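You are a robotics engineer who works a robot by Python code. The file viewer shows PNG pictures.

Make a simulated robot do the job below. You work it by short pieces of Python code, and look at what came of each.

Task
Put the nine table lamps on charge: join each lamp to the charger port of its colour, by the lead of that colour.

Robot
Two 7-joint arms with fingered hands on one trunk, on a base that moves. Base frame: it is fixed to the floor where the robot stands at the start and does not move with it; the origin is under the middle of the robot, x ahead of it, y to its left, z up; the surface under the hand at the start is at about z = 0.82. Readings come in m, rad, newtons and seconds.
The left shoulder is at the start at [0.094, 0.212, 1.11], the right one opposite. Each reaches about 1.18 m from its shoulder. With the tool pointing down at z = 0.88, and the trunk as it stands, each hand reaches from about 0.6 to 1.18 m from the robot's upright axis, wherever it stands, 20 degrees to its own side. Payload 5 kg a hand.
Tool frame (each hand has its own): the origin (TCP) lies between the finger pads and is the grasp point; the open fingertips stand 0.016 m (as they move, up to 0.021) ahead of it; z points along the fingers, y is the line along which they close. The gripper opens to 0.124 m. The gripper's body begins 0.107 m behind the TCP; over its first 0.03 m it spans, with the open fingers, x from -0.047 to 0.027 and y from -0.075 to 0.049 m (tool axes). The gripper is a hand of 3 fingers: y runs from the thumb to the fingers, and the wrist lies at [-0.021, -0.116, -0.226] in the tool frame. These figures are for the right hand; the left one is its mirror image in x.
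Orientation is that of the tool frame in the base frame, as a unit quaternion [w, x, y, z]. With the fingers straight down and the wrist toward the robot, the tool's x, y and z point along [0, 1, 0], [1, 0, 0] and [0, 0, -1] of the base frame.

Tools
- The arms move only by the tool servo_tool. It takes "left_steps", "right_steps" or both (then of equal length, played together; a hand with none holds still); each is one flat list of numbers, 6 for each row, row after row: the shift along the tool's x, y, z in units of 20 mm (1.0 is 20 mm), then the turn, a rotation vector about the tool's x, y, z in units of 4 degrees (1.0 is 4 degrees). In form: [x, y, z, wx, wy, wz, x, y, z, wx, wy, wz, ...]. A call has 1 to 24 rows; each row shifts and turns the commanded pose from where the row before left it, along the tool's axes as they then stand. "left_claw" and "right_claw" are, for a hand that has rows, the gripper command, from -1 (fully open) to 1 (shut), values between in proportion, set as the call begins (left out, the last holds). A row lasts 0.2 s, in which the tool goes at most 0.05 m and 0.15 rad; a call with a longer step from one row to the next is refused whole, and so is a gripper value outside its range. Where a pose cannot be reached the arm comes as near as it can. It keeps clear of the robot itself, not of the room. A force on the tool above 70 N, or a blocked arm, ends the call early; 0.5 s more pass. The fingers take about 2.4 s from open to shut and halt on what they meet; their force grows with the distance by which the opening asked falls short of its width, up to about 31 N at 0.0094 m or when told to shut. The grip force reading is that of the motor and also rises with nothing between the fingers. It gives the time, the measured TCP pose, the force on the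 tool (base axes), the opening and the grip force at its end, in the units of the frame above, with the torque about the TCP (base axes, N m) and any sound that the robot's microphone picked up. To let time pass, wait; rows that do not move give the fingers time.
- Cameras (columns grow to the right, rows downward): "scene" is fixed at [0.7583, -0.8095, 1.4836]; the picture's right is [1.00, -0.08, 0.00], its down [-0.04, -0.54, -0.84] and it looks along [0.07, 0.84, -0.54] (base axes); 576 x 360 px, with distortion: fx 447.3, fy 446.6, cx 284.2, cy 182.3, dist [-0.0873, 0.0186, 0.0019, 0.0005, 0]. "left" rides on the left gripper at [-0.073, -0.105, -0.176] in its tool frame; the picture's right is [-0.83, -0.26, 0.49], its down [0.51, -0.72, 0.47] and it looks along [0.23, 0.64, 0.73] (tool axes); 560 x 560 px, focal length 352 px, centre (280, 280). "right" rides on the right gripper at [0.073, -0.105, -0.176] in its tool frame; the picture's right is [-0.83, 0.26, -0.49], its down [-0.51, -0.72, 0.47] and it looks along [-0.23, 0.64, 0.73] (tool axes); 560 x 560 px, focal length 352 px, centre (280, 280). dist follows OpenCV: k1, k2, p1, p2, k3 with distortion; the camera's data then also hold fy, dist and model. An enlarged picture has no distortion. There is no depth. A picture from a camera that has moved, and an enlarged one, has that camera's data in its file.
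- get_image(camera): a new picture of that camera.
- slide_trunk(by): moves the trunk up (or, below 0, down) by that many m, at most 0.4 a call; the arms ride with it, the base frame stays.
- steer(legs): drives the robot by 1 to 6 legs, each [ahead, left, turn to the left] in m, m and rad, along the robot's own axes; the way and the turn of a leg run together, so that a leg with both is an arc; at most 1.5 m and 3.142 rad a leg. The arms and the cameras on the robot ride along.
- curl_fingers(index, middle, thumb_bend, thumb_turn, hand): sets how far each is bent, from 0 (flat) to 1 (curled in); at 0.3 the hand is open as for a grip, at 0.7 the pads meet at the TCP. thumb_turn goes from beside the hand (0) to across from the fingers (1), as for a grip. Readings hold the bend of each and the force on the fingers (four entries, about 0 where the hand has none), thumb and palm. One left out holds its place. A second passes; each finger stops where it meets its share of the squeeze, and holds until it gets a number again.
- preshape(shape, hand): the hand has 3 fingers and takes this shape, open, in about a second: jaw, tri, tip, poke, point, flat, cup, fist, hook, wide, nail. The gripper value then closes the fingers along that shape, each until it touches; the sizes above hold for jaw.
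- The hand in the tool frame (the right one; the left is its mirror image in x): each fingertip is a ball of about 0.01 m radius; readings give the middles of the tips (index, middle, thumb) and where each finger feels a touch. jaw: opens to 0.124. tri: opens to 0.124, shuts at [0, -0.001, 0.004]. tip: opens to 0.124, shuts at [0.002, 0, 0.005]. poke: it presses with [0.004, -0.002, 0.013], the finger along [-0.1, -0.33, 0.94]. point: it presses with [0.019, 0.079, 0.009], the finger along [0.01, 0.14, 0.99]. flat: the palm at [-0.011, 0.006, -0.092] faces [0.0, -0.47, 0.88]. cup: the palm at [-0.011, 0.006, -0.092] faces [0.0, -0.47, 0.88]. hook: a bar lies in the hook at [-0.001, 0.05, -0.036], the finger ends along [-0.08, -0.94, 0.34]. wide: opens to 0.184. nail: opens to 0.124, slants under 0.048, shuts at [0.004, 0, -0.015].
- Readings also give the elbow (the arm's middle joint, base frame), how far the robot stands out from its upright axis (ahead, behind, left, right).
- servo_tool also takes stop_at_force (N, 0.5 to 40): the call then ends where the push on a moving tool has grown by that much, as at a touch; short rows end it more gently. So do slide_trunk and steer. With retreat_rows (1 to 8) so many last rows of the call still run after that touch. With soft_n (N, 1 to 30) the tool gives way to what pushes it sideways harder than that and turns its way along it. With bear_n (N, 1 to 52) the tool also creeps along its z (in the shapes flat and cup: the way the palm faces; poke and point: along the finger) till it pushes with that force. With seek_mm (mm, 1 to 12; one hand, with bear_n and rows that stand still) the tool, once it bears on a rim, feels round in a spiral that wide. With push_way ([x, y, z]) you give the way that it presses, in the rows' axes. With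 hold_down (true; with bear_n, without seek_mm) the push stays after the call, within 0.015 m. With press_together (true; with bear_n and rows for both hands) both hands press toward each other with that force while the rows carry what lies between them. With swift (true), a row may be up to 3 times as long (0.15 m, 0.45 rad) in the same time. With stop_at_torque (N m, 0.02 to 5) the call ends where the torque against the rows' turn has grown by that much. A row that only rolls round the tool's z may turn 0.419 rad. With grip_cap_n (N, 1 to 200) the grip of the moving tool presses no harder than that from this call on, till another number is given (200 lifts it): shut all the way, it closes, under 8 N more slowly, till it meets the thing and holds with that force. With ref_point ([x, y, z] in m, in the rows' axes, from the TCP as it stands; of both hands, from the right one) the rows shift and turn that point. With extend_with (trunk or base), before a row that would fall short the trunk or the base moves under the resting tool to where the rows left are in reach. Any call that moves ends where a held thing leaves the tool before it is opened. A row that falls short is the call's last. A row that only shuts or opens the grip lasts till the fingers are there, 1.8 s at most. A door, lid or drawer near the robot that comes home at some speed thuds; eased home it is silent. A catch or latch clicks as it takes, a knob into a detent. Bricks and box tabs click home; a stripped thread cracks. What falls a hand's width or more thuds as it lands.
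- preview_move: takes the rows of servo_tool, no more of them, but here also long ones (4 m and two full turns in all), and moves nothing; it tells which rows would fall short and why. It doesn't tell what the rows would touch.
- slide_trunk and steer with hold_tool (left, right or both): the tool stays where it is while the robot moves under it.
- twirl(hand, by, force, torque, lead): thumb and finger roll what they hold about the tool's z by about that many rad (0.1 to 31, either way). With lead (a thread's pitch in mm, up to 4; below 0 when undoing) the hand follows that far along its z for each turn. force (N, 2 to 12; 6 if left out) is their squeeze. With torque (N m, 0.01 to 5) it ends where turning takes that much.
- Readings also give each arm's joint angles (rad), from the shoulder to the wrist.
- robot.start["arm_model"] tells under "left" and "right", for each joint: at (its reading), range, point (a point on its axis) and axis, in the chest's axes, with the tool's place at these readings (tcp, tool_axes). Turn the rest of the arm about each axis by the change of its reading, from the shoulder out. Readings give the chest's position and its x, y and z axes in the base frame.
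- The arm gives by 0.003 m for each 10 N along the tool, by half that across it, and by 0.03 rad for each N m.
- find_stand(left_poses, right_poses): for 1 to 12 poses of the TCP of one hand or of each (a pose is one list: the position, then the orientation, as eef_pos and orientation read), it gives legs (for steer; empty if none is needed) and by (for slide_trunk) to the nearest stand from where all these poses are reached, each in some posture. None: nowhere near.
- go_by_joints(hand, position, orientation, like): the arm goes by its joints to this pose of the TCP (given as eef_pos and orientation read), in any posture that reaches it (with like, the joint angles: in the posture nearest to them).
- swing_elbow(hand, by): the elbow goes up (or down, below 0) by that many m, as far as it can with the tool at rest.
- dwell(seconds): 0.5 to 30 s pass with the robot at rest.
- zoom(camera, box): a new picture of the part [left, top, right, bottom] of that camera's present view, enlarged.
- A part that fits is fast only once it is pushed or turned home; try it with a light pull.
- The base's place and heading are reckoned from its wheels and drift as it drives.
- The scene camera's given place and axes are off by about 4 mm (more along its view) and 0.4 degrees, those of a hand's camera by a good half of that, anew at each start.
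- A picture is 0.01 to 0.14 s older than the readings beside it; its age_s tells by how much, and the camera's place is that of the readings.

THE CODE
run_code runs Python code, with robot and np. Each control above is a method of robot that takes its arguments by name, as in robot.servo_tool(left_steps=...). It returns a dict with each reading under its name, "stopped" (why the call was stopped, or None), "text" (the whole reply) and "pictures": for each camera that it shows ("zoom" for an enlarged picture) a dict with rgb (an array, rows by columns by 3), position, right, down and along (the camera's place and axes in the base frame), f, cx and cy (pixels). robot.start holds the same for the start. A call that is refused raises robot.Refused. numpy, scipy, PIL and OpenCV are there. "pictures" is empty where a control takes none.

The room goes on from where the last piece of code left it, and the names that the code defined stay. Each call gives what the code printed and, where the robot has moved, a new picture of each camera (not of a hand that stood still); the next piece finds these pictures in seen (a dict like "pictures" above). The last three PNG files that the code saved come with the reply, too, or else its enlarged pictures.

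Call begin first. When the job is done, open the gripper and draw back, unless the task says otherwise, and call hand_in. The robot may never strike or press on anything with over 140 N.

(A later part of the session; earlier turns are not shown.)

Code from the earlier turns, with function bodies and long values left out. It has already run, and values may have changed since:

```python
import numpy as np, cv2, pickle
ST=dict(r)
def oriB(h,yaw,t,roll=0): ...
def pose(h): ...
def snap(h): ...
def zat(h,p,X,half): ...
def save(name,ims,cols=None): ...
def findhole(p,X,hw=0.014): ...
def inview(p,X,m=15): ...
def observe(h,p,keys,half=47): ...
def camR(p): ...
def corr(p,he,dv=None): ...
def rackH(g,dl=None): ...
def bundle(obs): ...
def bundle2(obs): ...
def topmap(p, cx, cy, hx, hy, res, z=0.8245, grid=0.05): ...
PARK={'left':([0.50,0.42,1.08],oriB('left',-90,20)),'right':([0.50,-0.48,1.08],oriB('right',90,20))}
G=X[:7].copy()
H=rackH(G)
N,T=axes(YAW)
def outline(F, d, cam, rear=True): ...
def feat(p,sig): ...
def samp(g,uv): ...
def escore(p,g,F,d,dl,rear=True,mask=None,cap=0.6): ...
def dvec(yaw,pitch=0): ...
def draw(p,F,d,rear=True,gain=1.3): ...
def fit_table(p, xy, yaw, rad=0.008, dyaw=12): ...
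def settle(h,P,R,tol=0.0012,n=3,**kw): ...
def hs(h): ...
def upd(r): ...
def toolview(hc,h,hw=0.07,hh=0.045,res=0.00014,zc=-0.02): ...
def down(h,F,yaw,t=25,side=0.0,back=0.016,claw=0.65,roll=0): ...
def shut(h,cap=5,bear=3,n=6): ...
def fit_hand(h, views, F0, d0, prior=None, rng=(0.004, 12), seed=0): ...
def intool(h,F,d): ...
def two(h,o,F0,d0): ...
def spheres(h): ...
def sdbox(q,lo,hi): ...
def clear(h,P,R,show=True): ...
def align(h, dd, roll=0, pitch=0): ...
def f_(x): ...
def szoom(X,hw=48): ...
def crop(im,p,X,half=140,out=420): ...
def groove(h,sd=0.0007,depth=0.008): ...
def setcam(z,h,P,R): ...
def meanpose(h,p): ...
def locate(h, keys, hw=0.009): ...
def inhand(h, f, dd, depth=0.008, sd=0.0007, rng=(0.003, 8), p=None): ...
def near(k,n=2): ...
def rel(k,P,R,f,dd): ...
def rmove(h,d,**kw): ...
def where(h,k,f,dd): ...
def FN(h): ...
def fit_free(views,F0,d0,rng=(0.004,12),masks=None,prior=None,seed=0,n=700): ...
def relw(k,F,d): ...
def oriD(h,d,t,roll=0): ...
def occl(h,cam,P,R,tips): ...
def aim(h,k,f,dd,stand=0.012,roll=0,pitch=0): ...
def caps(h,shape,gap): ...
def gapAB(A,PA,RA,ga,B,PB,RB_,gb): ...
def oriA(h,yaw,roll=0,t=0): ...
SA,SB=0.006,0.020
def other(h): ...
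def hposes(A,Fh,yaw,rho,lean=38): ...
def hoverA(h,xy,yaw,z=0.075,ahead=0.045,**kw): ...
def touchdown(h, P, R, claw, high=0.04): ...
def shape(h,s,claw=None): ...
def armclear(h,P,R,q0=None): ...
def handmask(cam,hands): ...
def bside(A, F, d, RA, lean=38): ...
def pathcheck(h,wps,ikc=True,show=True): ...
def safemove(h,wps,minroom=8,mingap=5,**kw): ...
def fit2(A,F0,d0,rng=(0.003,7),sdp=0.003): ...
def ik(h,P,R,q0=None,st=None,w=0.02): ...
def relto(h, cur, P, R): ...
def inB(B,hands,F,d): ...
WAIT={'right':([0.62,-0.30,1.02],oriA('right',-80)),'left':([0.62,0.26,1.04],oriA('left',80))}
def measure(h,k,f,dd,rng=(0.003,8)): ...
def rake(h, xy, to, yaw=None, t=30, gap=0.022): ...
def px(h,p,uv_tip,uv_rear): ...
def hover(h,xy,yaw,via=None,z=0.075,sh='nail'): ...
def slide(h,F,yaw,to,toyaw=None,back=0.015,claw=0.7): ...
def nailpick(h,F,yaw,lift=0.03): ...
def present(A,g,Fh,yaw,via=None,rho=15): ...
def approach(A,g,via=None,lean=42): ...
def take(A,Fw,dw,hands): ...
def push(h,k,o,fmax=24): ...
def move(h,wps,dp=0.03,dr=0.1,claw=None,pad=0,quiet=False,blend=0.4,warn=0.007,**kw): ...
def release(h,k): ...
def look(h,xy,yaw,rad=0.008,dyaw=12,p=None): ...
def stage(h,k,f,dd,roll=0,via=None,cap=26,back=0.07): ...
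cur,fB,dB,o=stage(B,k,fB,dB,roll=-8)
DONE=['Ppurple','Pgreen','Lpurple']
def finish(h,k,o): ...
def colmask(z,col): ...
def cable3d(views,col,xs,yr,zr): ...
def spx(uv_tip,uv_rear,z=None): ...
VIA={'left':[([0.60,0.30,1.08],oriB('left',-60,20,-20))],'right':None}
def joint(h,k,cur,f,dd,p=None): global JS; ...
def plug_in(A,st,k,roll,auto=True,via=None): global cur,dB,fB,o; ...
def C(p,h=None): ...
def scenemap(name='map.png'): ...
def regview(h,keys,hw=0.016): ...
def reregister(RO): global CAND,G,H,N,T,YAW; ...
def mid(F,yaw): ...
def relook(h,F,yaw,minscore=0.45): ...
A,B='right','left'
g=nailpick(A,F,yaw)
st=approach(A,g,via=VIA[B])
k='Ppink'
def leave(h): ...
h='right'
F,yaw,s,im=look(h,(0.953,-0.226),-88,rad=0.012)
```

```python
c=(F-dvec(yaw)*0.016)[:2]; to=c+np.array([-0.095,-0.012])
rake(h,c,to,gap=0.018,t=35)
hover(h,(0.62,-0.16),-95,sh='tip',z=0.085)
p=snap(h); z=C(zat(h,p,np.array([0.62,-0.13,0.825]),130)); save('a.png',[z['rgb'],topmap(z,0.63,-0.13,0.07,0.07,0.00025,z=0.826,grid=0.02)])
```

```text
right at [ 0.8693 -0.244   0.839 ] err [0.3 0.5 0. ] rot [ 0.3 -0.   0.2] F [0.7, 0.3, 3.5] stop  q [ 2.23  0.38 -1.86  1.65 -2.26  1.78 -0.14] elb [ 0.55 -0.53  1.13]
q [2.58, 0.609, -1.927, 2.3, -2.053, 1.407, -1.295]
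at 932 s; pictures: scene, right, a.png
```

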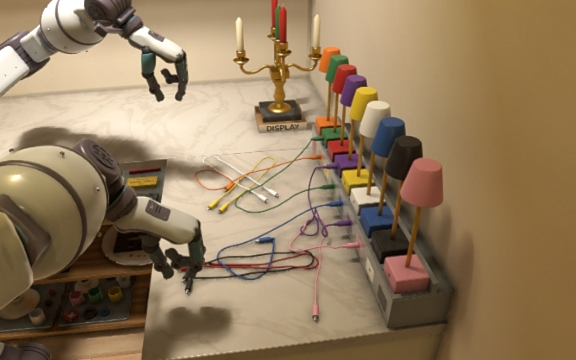

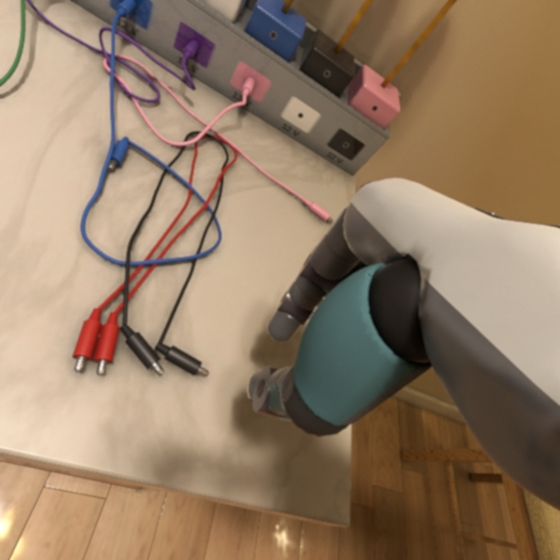

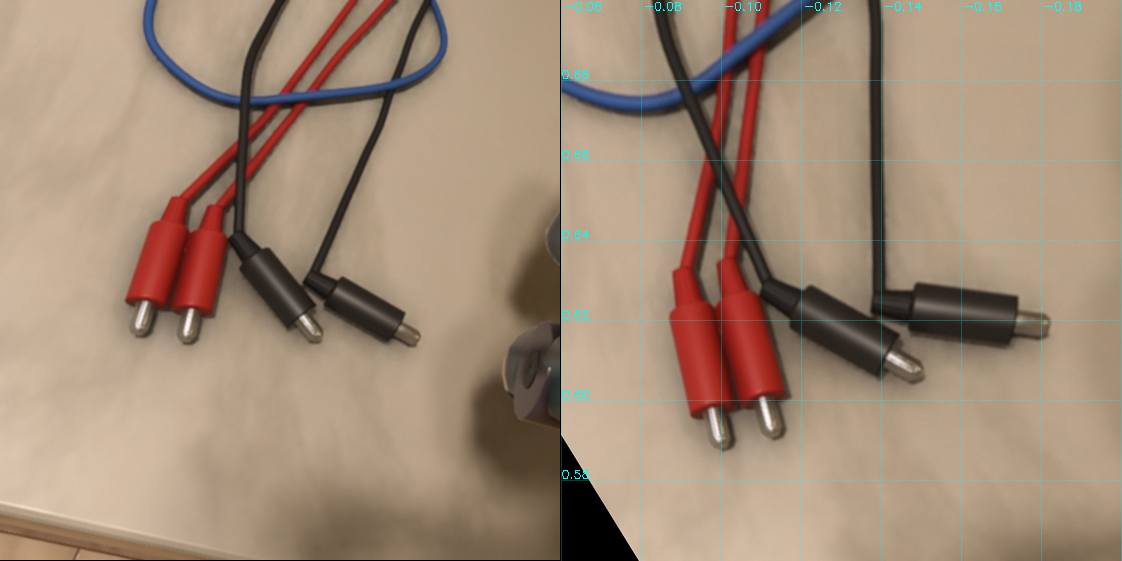

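```python
A,B='right','left'
hover(A,(0.621,-0.161),-95); F,yaw,s,im=look(A,(0.621,-0.161),-95,rad=0.005,dyaw=6); save('c.png',im)
g=nailpick(A,F,yaw)
present(A,g,[0.75,-0.21,0.925],-55,via=[([0.66,-0.22,0.88],oriA(A,-80))])
st=approach(A,g,via=VIA[B]); inB(B,st[2],st[0],st[1])
```

```text
q [2.564, 0.607, -1.936, 2.3, -2.075, 1.405, -1.285]
plug front [ 0.6188 -0.172   0.8259] yaw -98.0 score 0.64
down: off plan [-0.4  0.7  0.7] touch [[0.0093, 0.0146, -0.0036], None, None]
None [ 0.6189 -0.17    0.8159]
right open 0.0052 grip 5.0 ff [6.0, 0.0, 0.1, 0.2, 4.2, 0.0] tips [0.0065, 0.0113, -0.014] [0.0027, -0.0159, -0.0159] touch [[0.0083, 0.0036, -0.0102], None, [0.003, -0.007, -0.0126]] F [0.69, -0.52, 3.11]
right open 0.004 grip 11.9 ff [9.9, 0.1, 0.0, 0.0, 9.8, 0.0] tips [0.0065, 0.0113, -0.014] [0.003, -0.0142, -0.0172] touch [[0.0047, 0.004, -0.0122], None, [0.0038, -0.0076, -0.0142]] F [-0.4, 0.2, 0.6]
right open 0.004 grip 12.3 ff [9.8, 0.0, 0.0, 0.0, 9.7, 0.0] tips [0.0065, 0.0113, -0.014] [0.003, -0.0142, -0.0172] touch [[0.0051, 0.0041, -0.0126], None, [0.0032, -0.007, -0.0132]] F [0.0, 0.3, 0.0]
two-view fit 1.39 shift in A axes [ 0.4 -1.5 -2.2] dir [-0.999  0.041 -0.028]
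two-view fit 1.17 shift in A axes [ 1.3 -0.7 -1.1] dir [-0.997  0.017 -0.07 ]
for B: back 19.5 across -0.5 outward -1.0
at 960 s; pictures: scene, right, left, c.png, a.png
```

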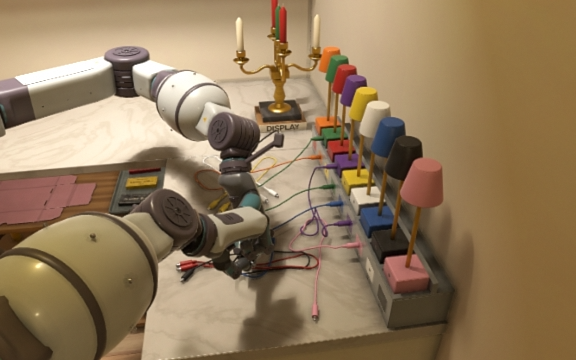

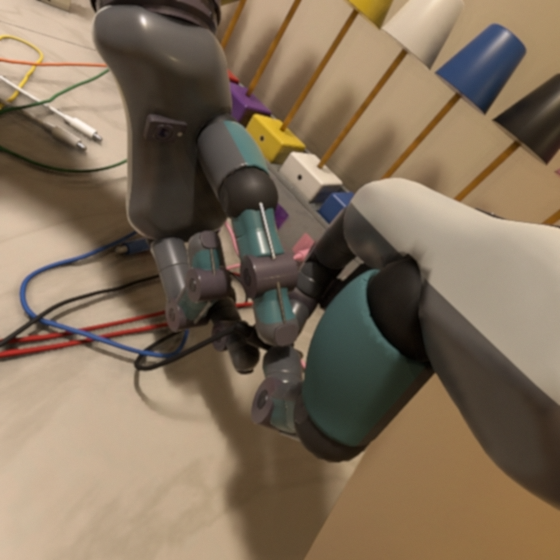

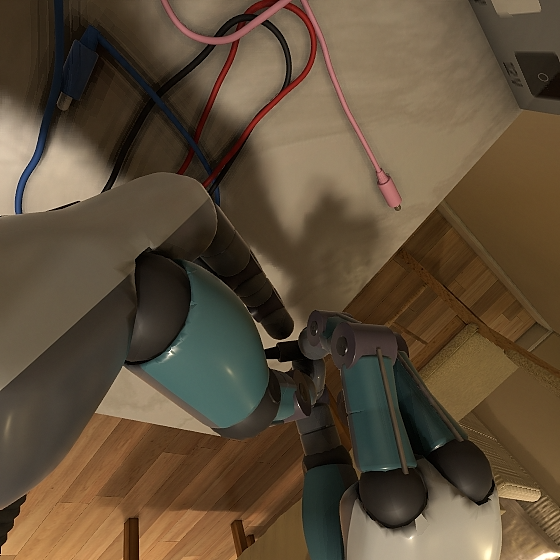

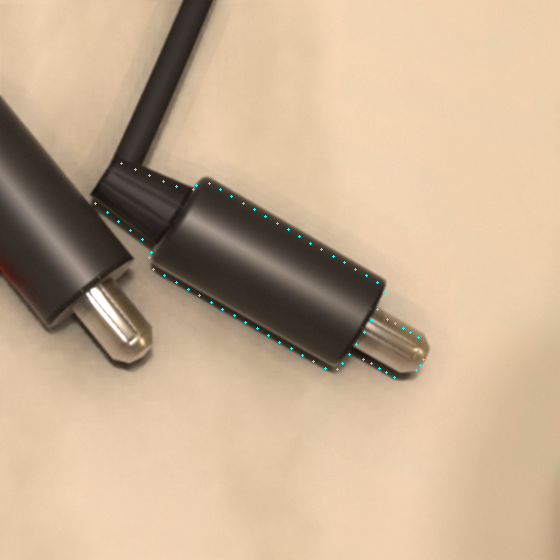

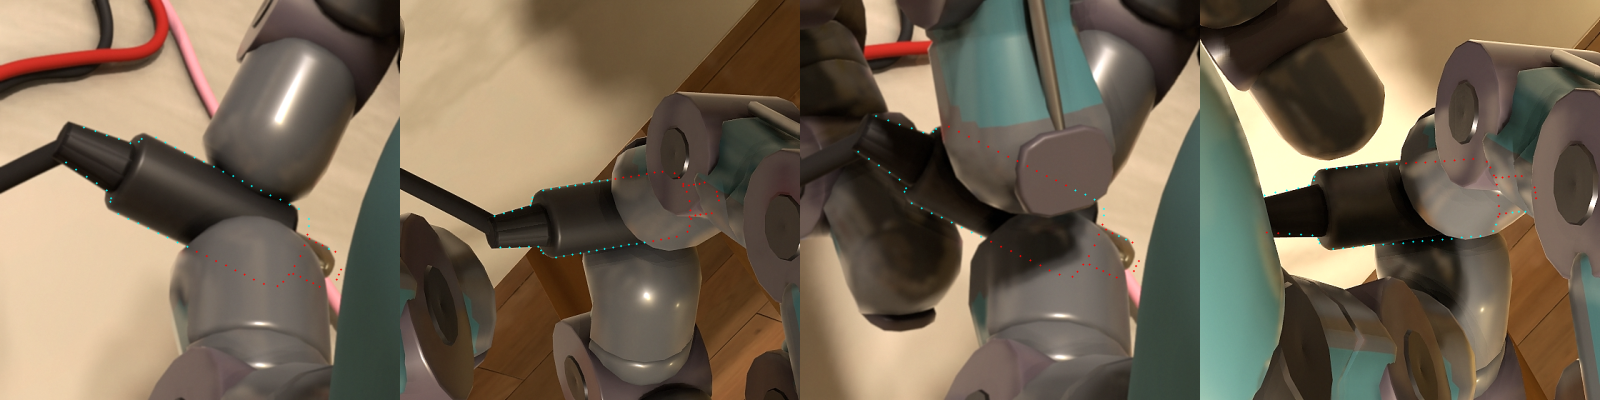

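```python
k='Pblack'
if plug_in(A,st,k,-12): leave(B)
```

```text
for B: back 19.5 across -0.5 outward -1.0
left open 0.0048 grip 6.0 ff [7.0, 0.0, 0.0, 0.0, 4.8, 0.1] tips [-0.0033, 0.0129, 0.0066] [0.0, -0.0141, 0.0036] touch [[-0.0045, 0.0055, 0.0046], None, [-0.0023, -0.0059, 0.0031]] F [-0.2, 0.17, -0.27]
left open 0.0053 grip 13.7 ff [13.2, 0.0, 0.1, 0.0, 13.5, 0.0] tips [-0.0044, 0.0119, 0.0056] [-0.0009, -0.0134, 0.0026] touch [[-0.0049, 0.0067, 0.0038], None, [-0.0034, -0.0059, 0.0021]] F [0.2, -0.3, 0.0]
fit 0.70 in tool: front [-0.0175 -0.0027  0.0163] dir [-0.752  -0.1385  0.6444] lean 40.6 side -8.0 back 19.3 off [-0.4  0.7 -0.3]
clear [(17, 'thk', 'rack'), (25, 'dip', 'rack'), (25, 'thk', 'base'), (31, 'dip', 'base')] [(28, 'mpip', 'table')]
left open 0.0046 grip 26.0 ff [23.6, 0.0, 0.0, 0.0, 22.7, 0.0] tips [-0.0037, 0.0109, 0.0047] [-0.0011, -0.0127, 0.003] touch [[-0.0048, 0.005, 0.0041], None, [-0.0024, -0.0063, 0.0026]] F [0.05, -0.03, -0.07]
sockets ['Lblue', 'Pwhite', 'Lblack', 'Pblack', 'Lpink'] shift [-0.4  0.3 -0.5] res 0.9
fit 0.62 in tool: front [-0.018  -0.0032  0.0168] dir [-0.7543 -0.1486  0.6395] lean 40.3 side -8.5 back 20.3 off [-0.2  0.8 -0.1]
pin tip (in,left,up) mm [-12.9   0.8   0.3] yaw -0.2 pitch 0.3
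joint fit 1.28, scene points 32 moved in tool [-0.2 -0.4 -0.9] pin tip (in,left,up) mm [-13.2   0.5   1. ] yaw -0.2 pitch -0.2
q [2.328, -0.028, -1.993, 1.126, -1.901, 1.627, 0.096]
!! heard snap
['1.1:1.0(-0.6,0.6)', '2.1:2.0(-0.8,0.7)', '4.1:4.4(-0.2,0.3)', '4.9:7.1(-0.6,-0.7)', '6.4:7.5(0.4,-0.9)', '8.2:6.6(0.0,-1.1)', '9.7:8.3(-0.6,-0.4)', '10.8:14.5(0.8,-2.1)'] ['snap']
left open 0.004 grip 25.6 ff [26.5, 0.1, 0.1, 0.0, 25.0, 0.0] tips [-0.0026, 0.0113, 0.0056] [-0.0002, -0.0114, 0.0029] touch [[-0.003, 0.0055, 0.0036], None, [-0.0027, -0.0051, 0.0026]] F [-14.56, -0.05, -2.12]
snap True
after easing [-1.3 -0.2 -1. ]
at 1006 s; pictures: scene, right, left, b.png, a.png, map.png
```

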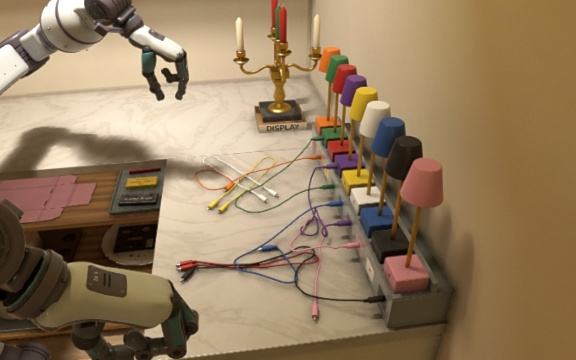

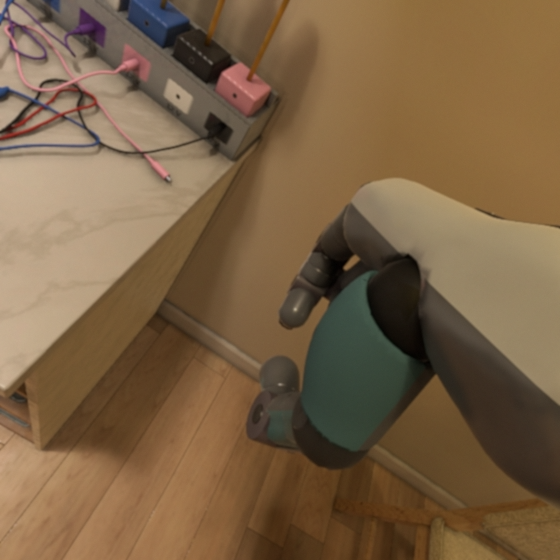

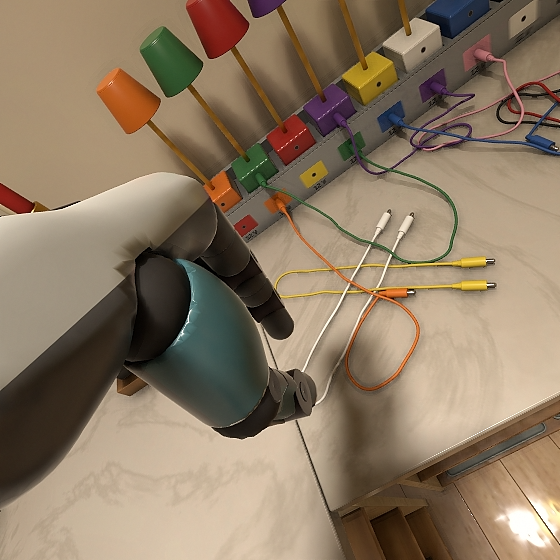

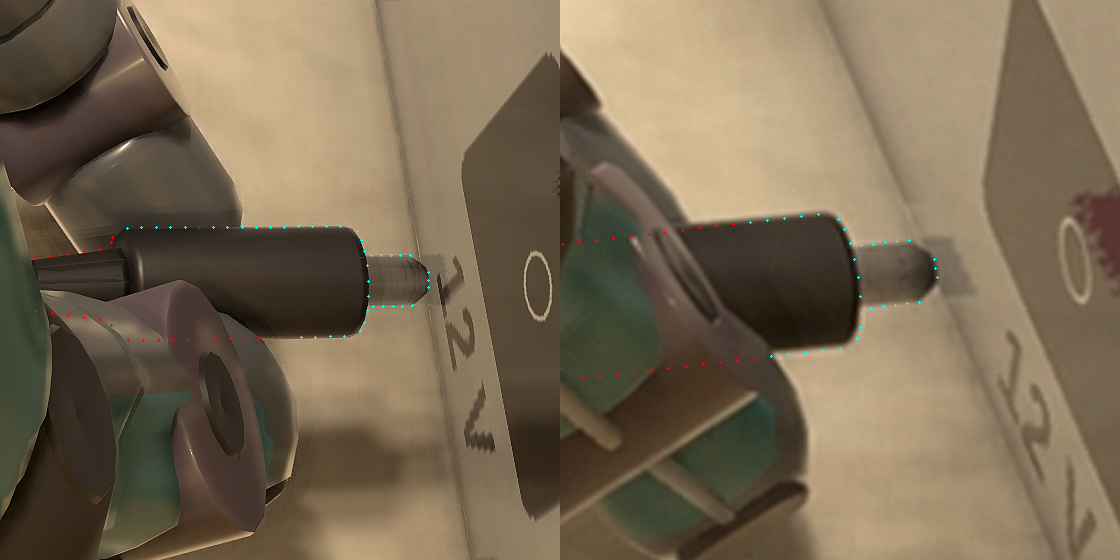

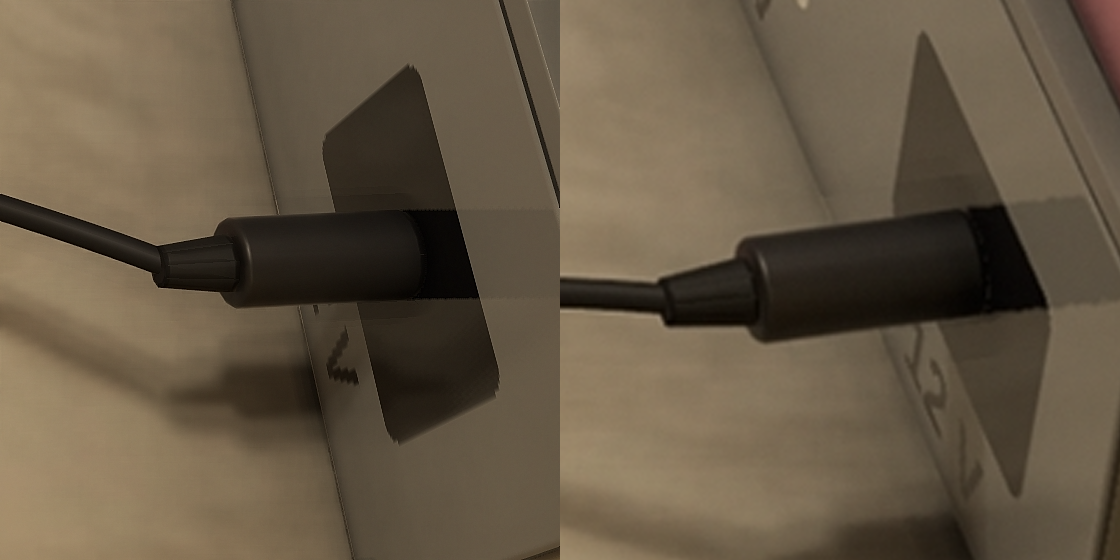

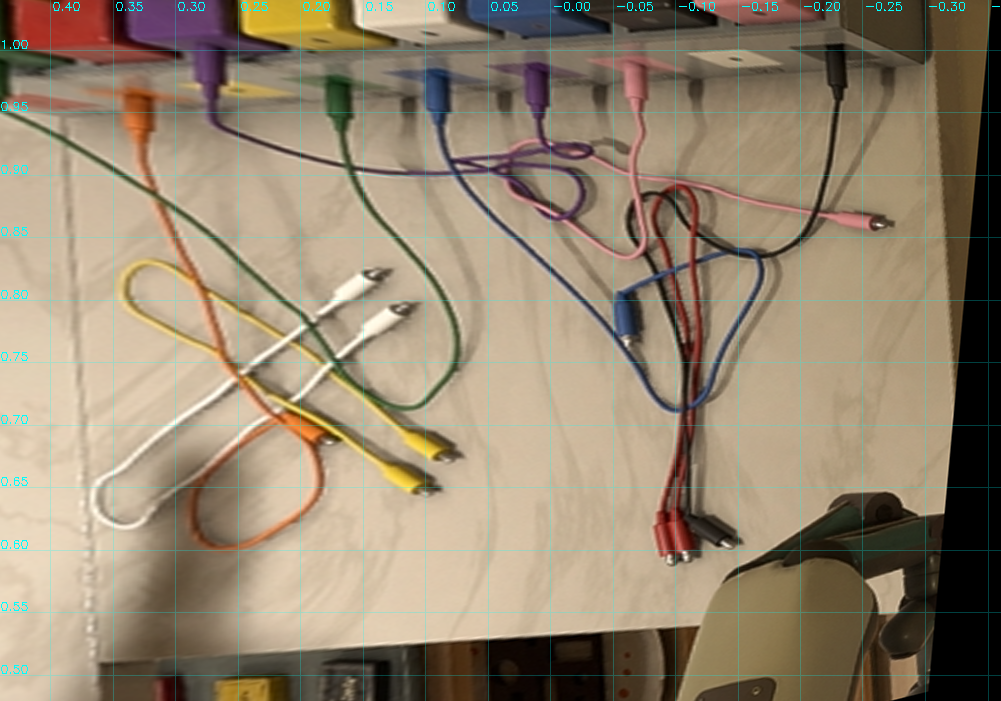

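```python
import inspect
print(DONE)
scenemap()
```

```text
['Ppurple', 'Pgreen', 'Lpurple', 'Porange', 'Lgreen', 'Pblue', 'Ppink', 'Pblack']
at 1006 s; pictures: map.png
```

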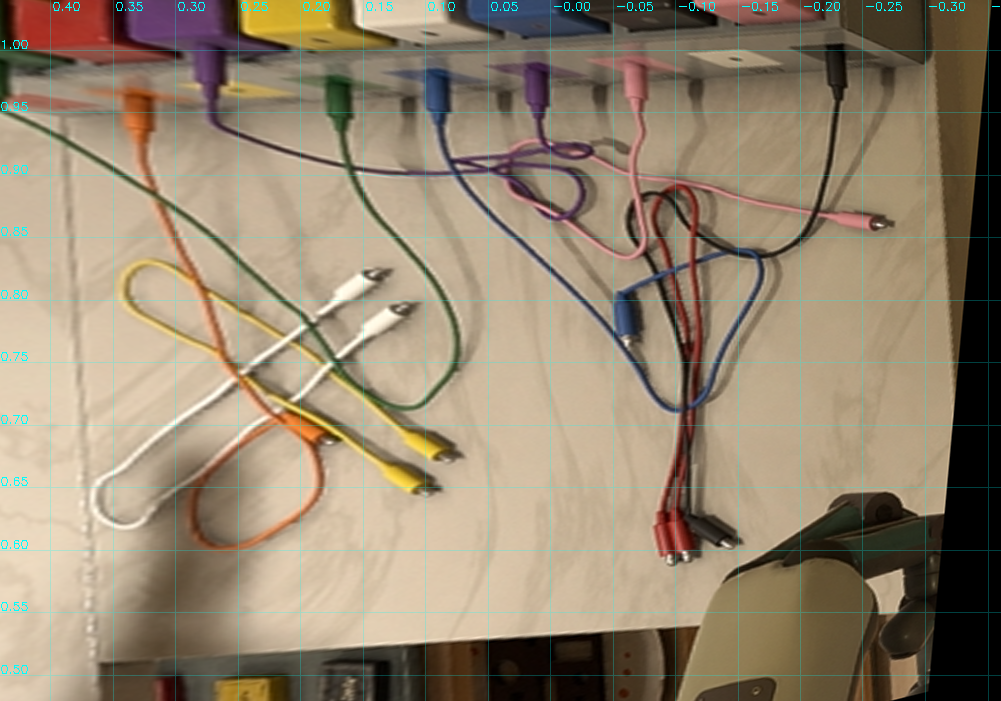

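```python
print(VIA,PARK,WAIT); print({k:np.round(v,4) for k,v in H.items()})
A,B='right','left'
xy,yaw=(0.863,-0.245),-98
hover(A,xy,yaw); F,yaw,s,im=look(A,xy,yaw); save('c.png',im)
```

```text
{'left': [([0.6, 0.16, 1.08], array([[-0.5712,  0.8138, -0.1073],
       [ 0.7553,  0.4698, -0.4569],
       [-0.3214, -0.342 , -0.883 ]]))], 'right': None} {'left': ([0.56, 0.27, 1.06], array([[ 0.,  1.,  0.],
       [ 1., -0.,  0.],
       [ 0.,  0., -1.]])), 'right': ([0.5, -0.48, 1.08], array([[ 0.    ,  1.    ,  0.    ],
       [ 0.9397, -0.    ,  0.342 ],
       [ 0.342 ,  0.    , -0.9397]]))} {'right': ([0.62, -0.47, 1.02], array([[-0.1736,  0.9848,  0.    ],
       [ 0.9848,  0.1736,  0.    ],
       [ 0.    ,  0.    , -1.    ]])), 'left': ([0.6, 0.17, 1.05], array([[ 0.0872,  0.9962,  0.    ],
       [ 0.9962, -0.0872,  0.    ],
       [ 0.    ,  0.    , -1.    ]]))}
{'Pred': array([0.9494, 0.3537, 0.8545]), 'Lorange': array([0.9554, 0.354 , 0.9136]), 'Porange': array([0.9541, 0.2776, 0.8545]), 'Lgreen': array([0.9601, 0.278 , 0.9136]), 'Pyellow': array([0.9588, 0.2016, 0.8545]), 'Lred': array([0.9648, 0.202 , 0.9136]), 'Pgreen': array([0.9635, 0.1255, 0.8545]), 'Lpurple': array([0.9695, 0.1259, 0.9136]), 'Pblue': array([0.9681, 0.0495, 0.8545]), 'Lyellow': array([0.9742, 0.0499, 0.9136]), 'Ppurple': array([ 0.9728, -0.0265,  0.8545]), 'Lwhite': array([ 0.9789, -0.0262,  0.9136]), 'Ppink': array([ 0.9775, -0.1026,  0.8545]), 'Lblue': array([ 0.9836, -0.1022,  0.9136]), 'Pwhite': array([ 0.9822, -0.1786,  0.8545]), 'Lblack': array([ 0.9882, -0.1783,  0.9136]), 'Pblack': array([ 0.9869, -0.2547,  0.8545]), 'Lpink': array([ 0.9929, -0.2543,  0.9136])}
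q [2.337, 0.654, -1.759, 1.724, -2.087, 1.255, -1.815]
plug front [ 0.8615 -0.2597  0.8259] yaw -99.8 score 0.58
at 1009 s; pictures: scene, right, c.png
```

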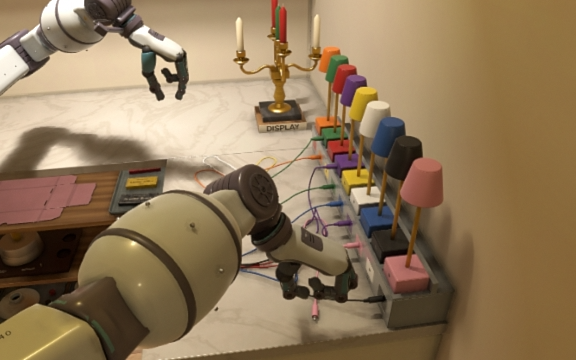

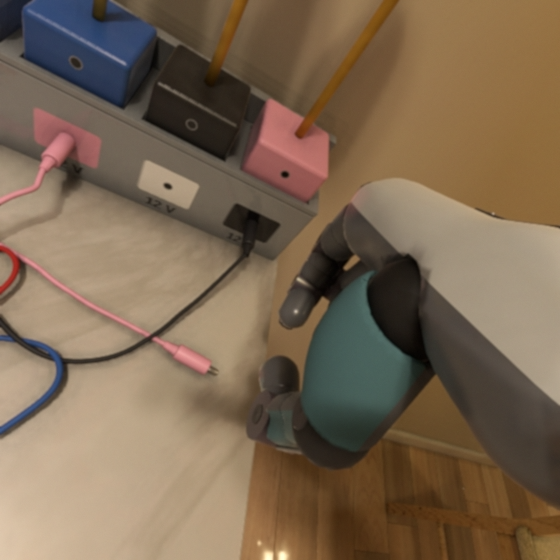

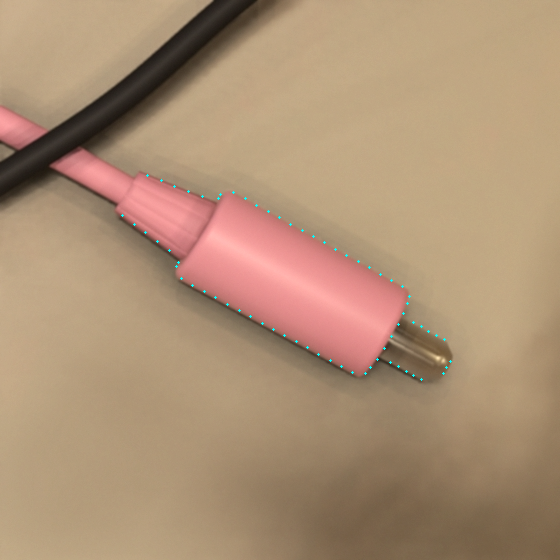

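```python
g=nailpick(A,F,yaw,lift=0.02)
r=rmove(A,np.array([-0.02,-0.06,0.0]),dp=0.01,quiet=True,stop_at_force=5); print(r['stopped'])
present(A,g,[0.78,-0.29,0.925],-55)
scenemap()
```

```text
down: off plan [0.8 0.9 0.4] touch [[0.0102, 0.0152, -0.0055], None, None]
None [ 0.8627 -0.2572  0.8157]
right open 0.0048 grip 4.7 ff [5.5, 0.2, 0.0, 0.1, 4.1, 0.0] tips [0.006, 0.011, -0.0145] [0.0031, -0.0162, -0.0167] touch [[0.0069, 0.0042, -0.0115], None, [0.003, -0.0063, -0.0137]] F [0.54, -0.32, 3.22]
right open 0.0038 grip 12.1 ff [9.8, 0.0, 0.1, 0.0, 9.4, 0.0] tips [0.0052, 0.0097, -0.0144] [0.0027, -0.0141, -0.0168] touch [[0.0038, 0.0039, -0.0104], None, [0.0036, -0.0071, -0.0135]] F [-0.1, -0.3, 0.3]
None
right open 0.0031 grip 12.0 ff [10.5, 0.0, 0.1, 0.1, 9.7, 0.0] tips [0.0052, 0.0097, -0.0144] [0.0028, -0.0152, -0.016] touch [[0.0046, 0.003, -0.01], None, [0.0026, -0.0077, -0.0113]] F [-0.6, 0.4, 0.3]
at 1027 s; pictures: scene, right, map.png
```

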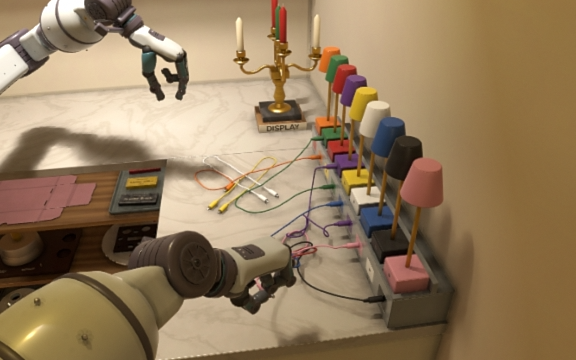

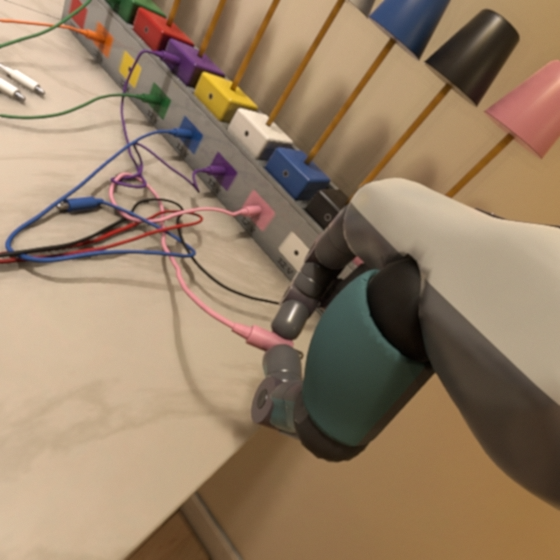

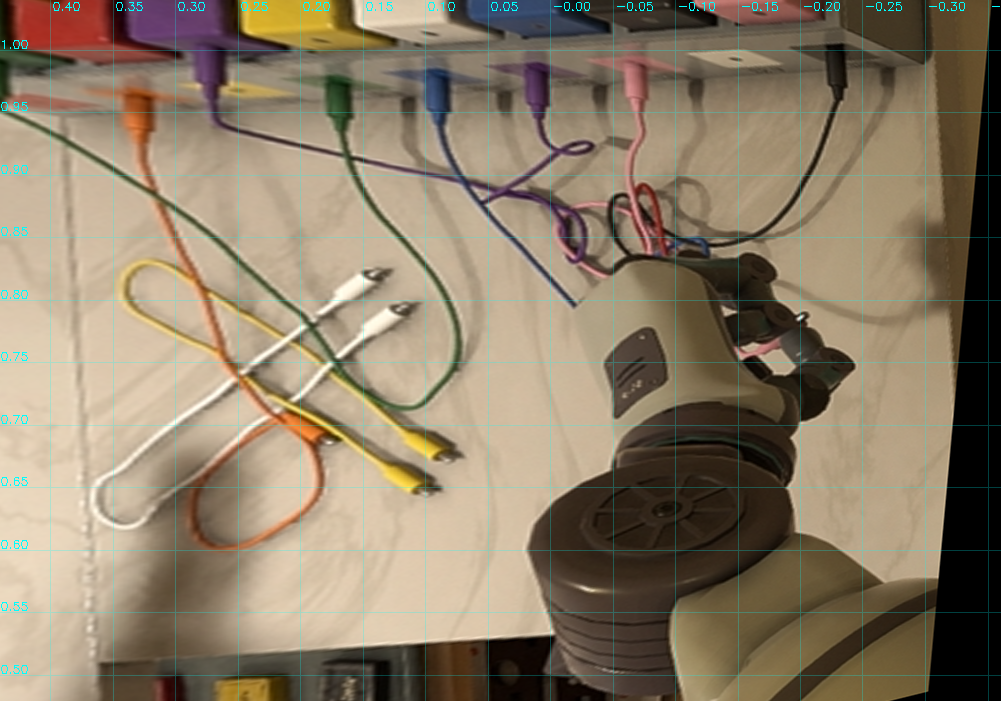

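```python
z=zat(A,snap(A),[0.85,-0.14,0.85],130); save('c.png',z['rgb'])
st=approach(A,g,via=VIA[B]); inB(B,st[2],st[0],st[1])
```

```text
two-view fit 1.43 shift in A axes [ 2.2 -1.6 -1. ] dir [-0.992  0.026 -0.122]
two-view fit 1.38 shift in A axes [ 0.5 -0.1 -0.2] dir [-0.992  0.039 -0.123]
for B: back 16.9 across 0.7 outward -0.1
at 1037 s; pictures: scene, left, c.png, a.png
```

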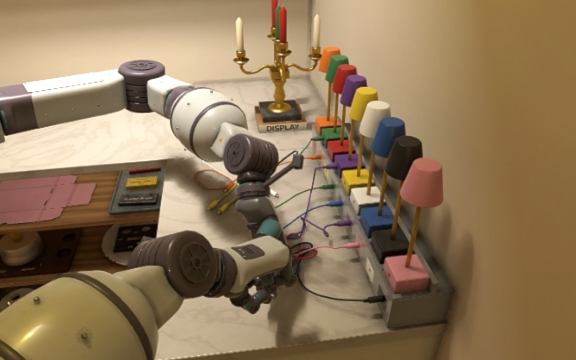

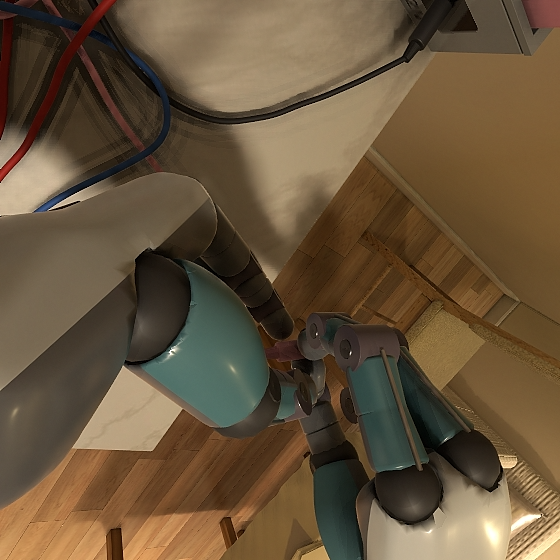

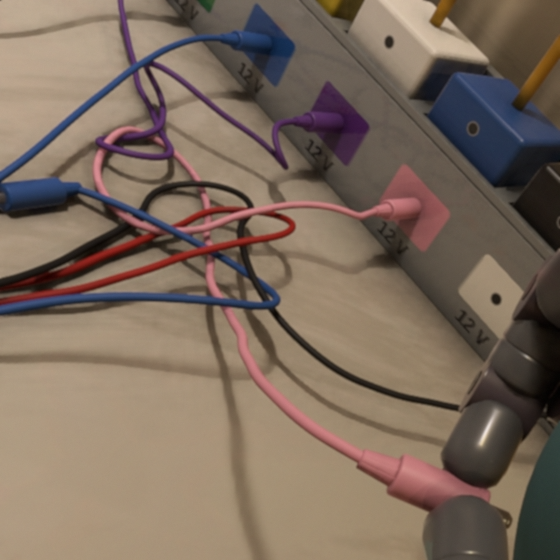

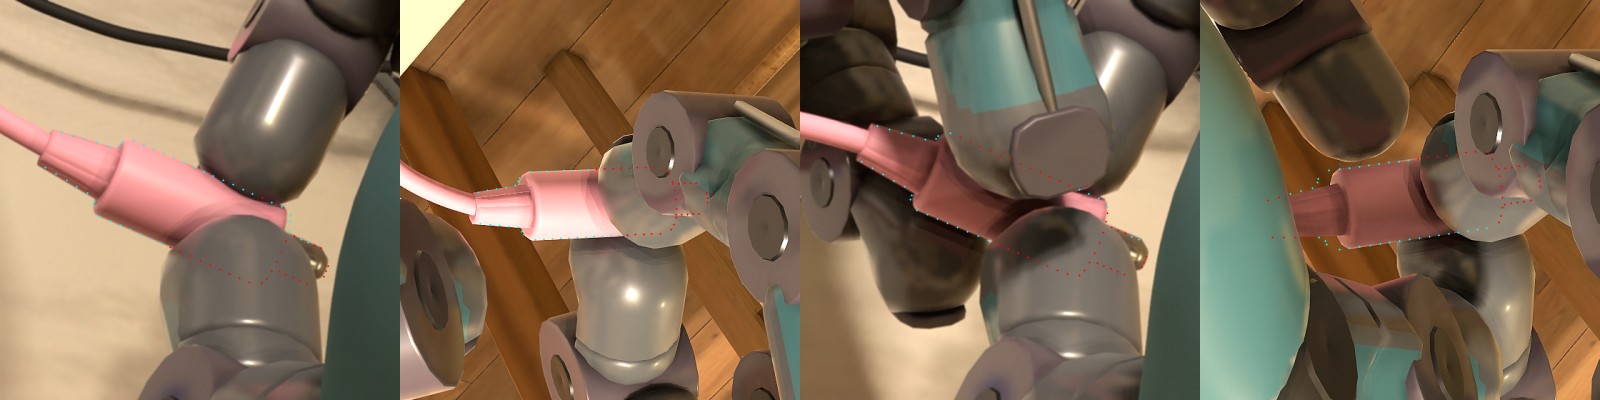

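```python
k='Lpink'
if plug_in(A,st,k,-15): leave(B)
```

```text
for B: back 16.9 across 0.7 outward -0.1
left open 0.0022 grip 6.7 ff [8.1, 0.0, 0.1, 0.0, 6.9, 0.0] tips [-0.0032, 0.0131, 0.0058] [-0.0006, -0.014, 0.0042] touch [[-0.0033, 0.0064, 0.0062], None, [-0.0008, -0.0043, 0.0035]] F [0.03, 0.83, 0.01]
Traceback (most recent call last):
  File "code104", line 2, in <module>
    if plug_in(A,st,k,-15): leave(B)
       ~~~~~~~^^^^^^^^^^^^
  File "code87", line 24, in plug_in
    B=other(A); fB,dB=take(A,*st)
                      ~~~~^^^^^^^
  File "code63", line 39, in take
    if not ok: raise RuntimeError('no hold')
               ^^^^^^^^^^^^^^^^^^^^^^^^^^^^^
RuntimeError: no hold
at 1040 s; pictures: scene, left
```

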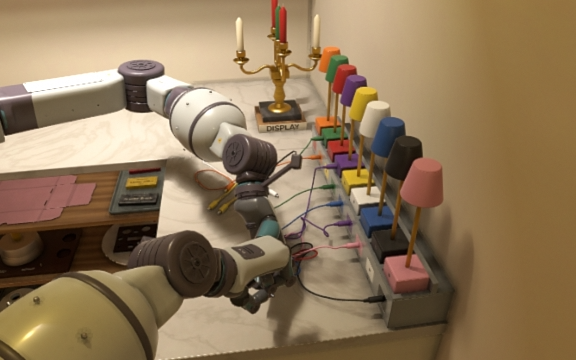

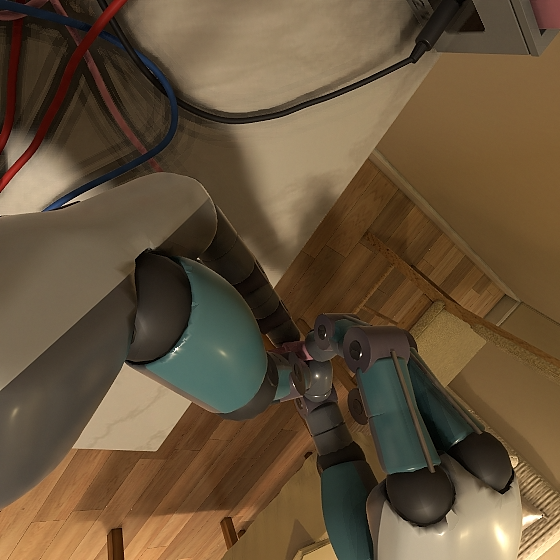

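```python
Fw,dw,hands=st
ims=[zat(h,snap(h),Fw-dw*0.015,47)['rgb'] for h in ('right','left')]
save('a.png',ims); hs('left'); hs('right')
```

```text
left open 0.0022 grip 6.7 ff [8.1, 0.0, 0.1, 0.0, 6.9, 0.0] tips [-0.0032, 0.0131, 0.0058] [-0.0006, -0.014, 0.0042] touch [[-0.0033, 0.0064, 0.0062], None, [-0.0008, -0.0043, 0.0035]] F [0.03, 0.83, 0.01]
right open 0.0031 grip 12.0 ff [10.6, 0.1, 0.1, 0.1, 10.3, 0.0] tips [0.0052, 0.0097, -0.0144] [0.0028, -0.0152, -0.016] touch [[0.0039, 0.0032, -0.01], None, [0.0025, -0.0076, -0.0125]] F [0.26, -0.5, 0.62]
at 1040 s; pictures: a.png
```

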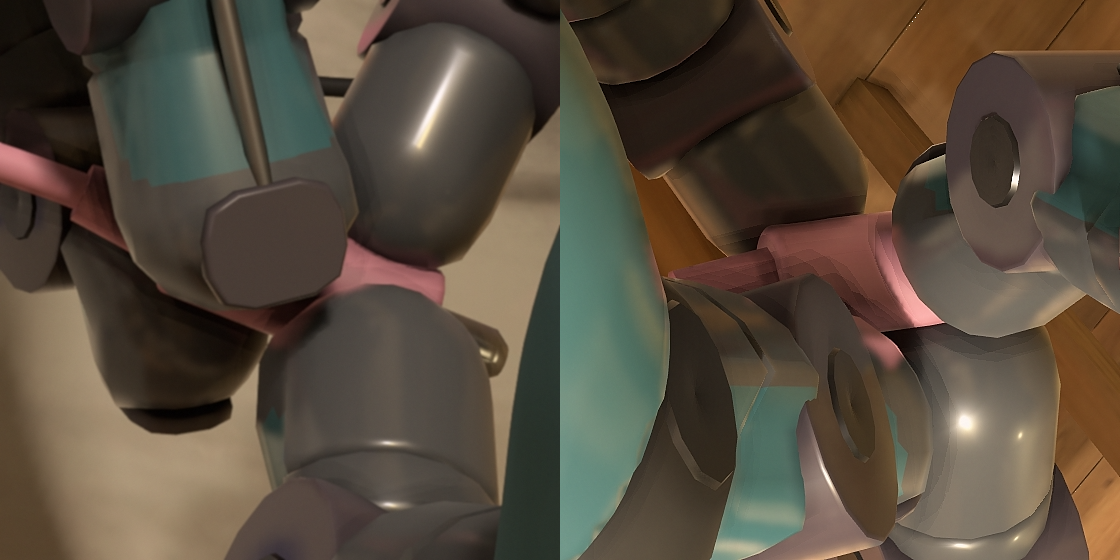

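```python
print([k for k in ST if k.startswith('left')])
def take(A,Fw,dw,hands,resume=False):
    B=other(A); fB,dB,back,off=inB(B,hands,Fw,dw); Rb=hands[B][1]; dl=Rb@(off+dB*(back-SB))
    if np.linalg.norm(dl)>0.004: raise RuntimeError('far off')
    fB=fB-Rb.T@dl
    if not resume:
        rmove(B,dl,pad=1,quiet=True,blend=0)
        r=upd(robot.servo_tool(**{B+'_steps':[0]*6*4,B+'_claw':1.0},grip_cap_n=6)); hs(B)
        ok=0.0015<ST[B+'_opening']<0.0115 and min(ST[B+'_finger forces'][0],ST[B+'_finger forces'][4])>2
        if not ok: raise RuntimeError('no hold')
    upd(robot.servo_tool(**{B+'_steps':[0]*6*2,B+'_claw':1.0},grip_cap_n=14))
    upd(robot.servo_tool(**{A+'_steps':[0]*6*3,A+'_claw':0.65}))
    Ra=pose(A)[1]; r=rmove(A,dw*0.03,dp=0.005,stop_at_force=4,quiet=True)
    if r['stopped']: raise RuntimeError(r['stopped'])
    rmove(A,dw*0.03-Ra[:,2]*0.03-Ra[:,1]*0.06,dp=0.02,quiet=True); hs(B)
    dB=dB+np.array([0,-0.1,0]); dB/=np.linalg.norm(dB); fB=fB+np.array([0,-0.003,0])
    fB,dB,im=inhand(B,fB,dB,depth=0,sd=0.001,rng=(0.004,12)); save('b.png',im)
    return fB,dB
def plug_in(A,st,k,roll,auto=True,via=None,resume=False):
    global cur,fB,dB,o
    B=other(A); fB,dB=take(A,*st,resume=resume)
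    safemove(A,[WAIT[A]],quiet=True)
    cur,fB,dB,o=stage(B,k,fB,dB,roll=roll,via=via,cap=26 if B=='left' else 20)
    import shutil; shutil.copy('a.png','b.png')
    if auto and JS[0]>1.1 and JS[1]>18 and JS[2]<0.004 and np.hypot(o[1],o[2])<0.003: finish(B,k,o); return True
    print('waiting for a look'); return False
k='Lpink'
if plug_in(A,st,k,-15,resume=True): leave(B)
```

```text
['left_eef_pos', 'left_orientation', 'left_wrist_force', 'left_wrist_torque', 'left_opening', 'left_finger_force', 'left_shape', 'left_bend', 'left_finger forces', 'left_fingertips', 'left_joint angles', 'left_elbow', "left joints allow a turn about the tool's z of", 'left_mean force', 'left_touch']
for B: back 16.9 across 0.7 outward -0.1
left open 0.002 grip 13.6 ff [15.1, 0.0, 0.1, 0.0, 14.8, 0.0] tips [-0.0032, 0.0131, 0.0058] [0.001, -0.0129, 0.0041] touch [[-0.0029, 0.0054, 0.0053], None, [-0.0012, -0.0049, 0.0029]] F [0.1, -1.2, 0.1]
fit 0.79 in tool: front [-0.019  -0.0041  0.0186] dir [-0.7811 -0.1869  0.5958] lean 37.3 side -10.8 back 22.9 off [-0.  0. -0.]
clear [(21, 'thk', 'base'), (28, 'dip', 'base'), (32, 'dip', 'rack'), (42, 'thk', 'rack')] [(90, 'mpip', 'table')]
left open 0.0017 grip 26.0 ff [28.0, 0.0, 0.0, 0.0, 28.1, 0.0] tips [-0.0025, 0.0121, 0.0066] [0.0038, -0.0112, 0.0034] touch [[-0.0026, 0.0066, 0.0036], None, [0.0013, -0.0052, 0.0029]] F [0.27, -0.19, -0.4]
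sockets ['Lblue', 'Pwhite', 'Lblack', 'Lpink'] shift [0.3 1.3 0.5] res 0.4
fit 0.63 in tool: front [-0.0164 -0.0078  0.0181] dir [-0.7337 -0.3589  0.577 ] lean 38.2 side -21.0 back 23.0 off [-0.2  0.1 -0.2]
pin tip (in,left,up) mm [-16.1  -5.4   0.6] yaw -10.1 pitch 2.0
joint fit 1.12, scene points 31 moved in tool [0.2 0.1 0.2] pin tip (in,left,up) mm [-16.1  -5.3   0.1] yaw -10.0 pitch 0.2
sockets ['Lblue', 'Pwhite', 'Lblack', 'Lpink'] shift [-0.1 -0.1  0.8] res 0.2
fit 0.64 in tool: front [-0.0187 -0.0062  0.0169] dir [-0.7669 -0.2484  0.5918] lean 37.7 side -14.4 back 23.4 off [-0.  -0.1 -0.1]
pin tip (in,left,up) mm [-9.7  4.   2.8] yaw 6.4 pitch 0.7
joint fit 1.08, scene points 28 moved in tool [0.3 0.6 1.1] pin tip (in,left,up) mm [-9.5  4.4  1.4] yaw 6.2 pitch 0.1
sockets ['Lblue', 'Pwhite', 'Lblack', 'Lpink'] shift [ 0.4  0.1 -0.4] res 0.2
fit 0.62 in tool: front [-0.019  -0.0059  0.0168] dir [-0.7746 -0.2364  0.5865] lean 37.1 side -13.7 back 23.6 off [-0.1 -0.1 -0.1]
pin tip (in,left,up) mm [-9.  -0.2  1.4] yaw 1.0 pitch 0.9
joint fit 1.07, scene points 31 moved in tool [0.4 0.7 1.3] pin tip (in,left,up) mm [-8.7  0.1 -0.1] yaw 0.8 pitch -0.0
q [2.248, -0.031, -1.733, 0.993, -2.004, 1.798, -0.005]
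waiting for a look
at 1057 s; pictures: scene, right, left, a.png, b.png
```

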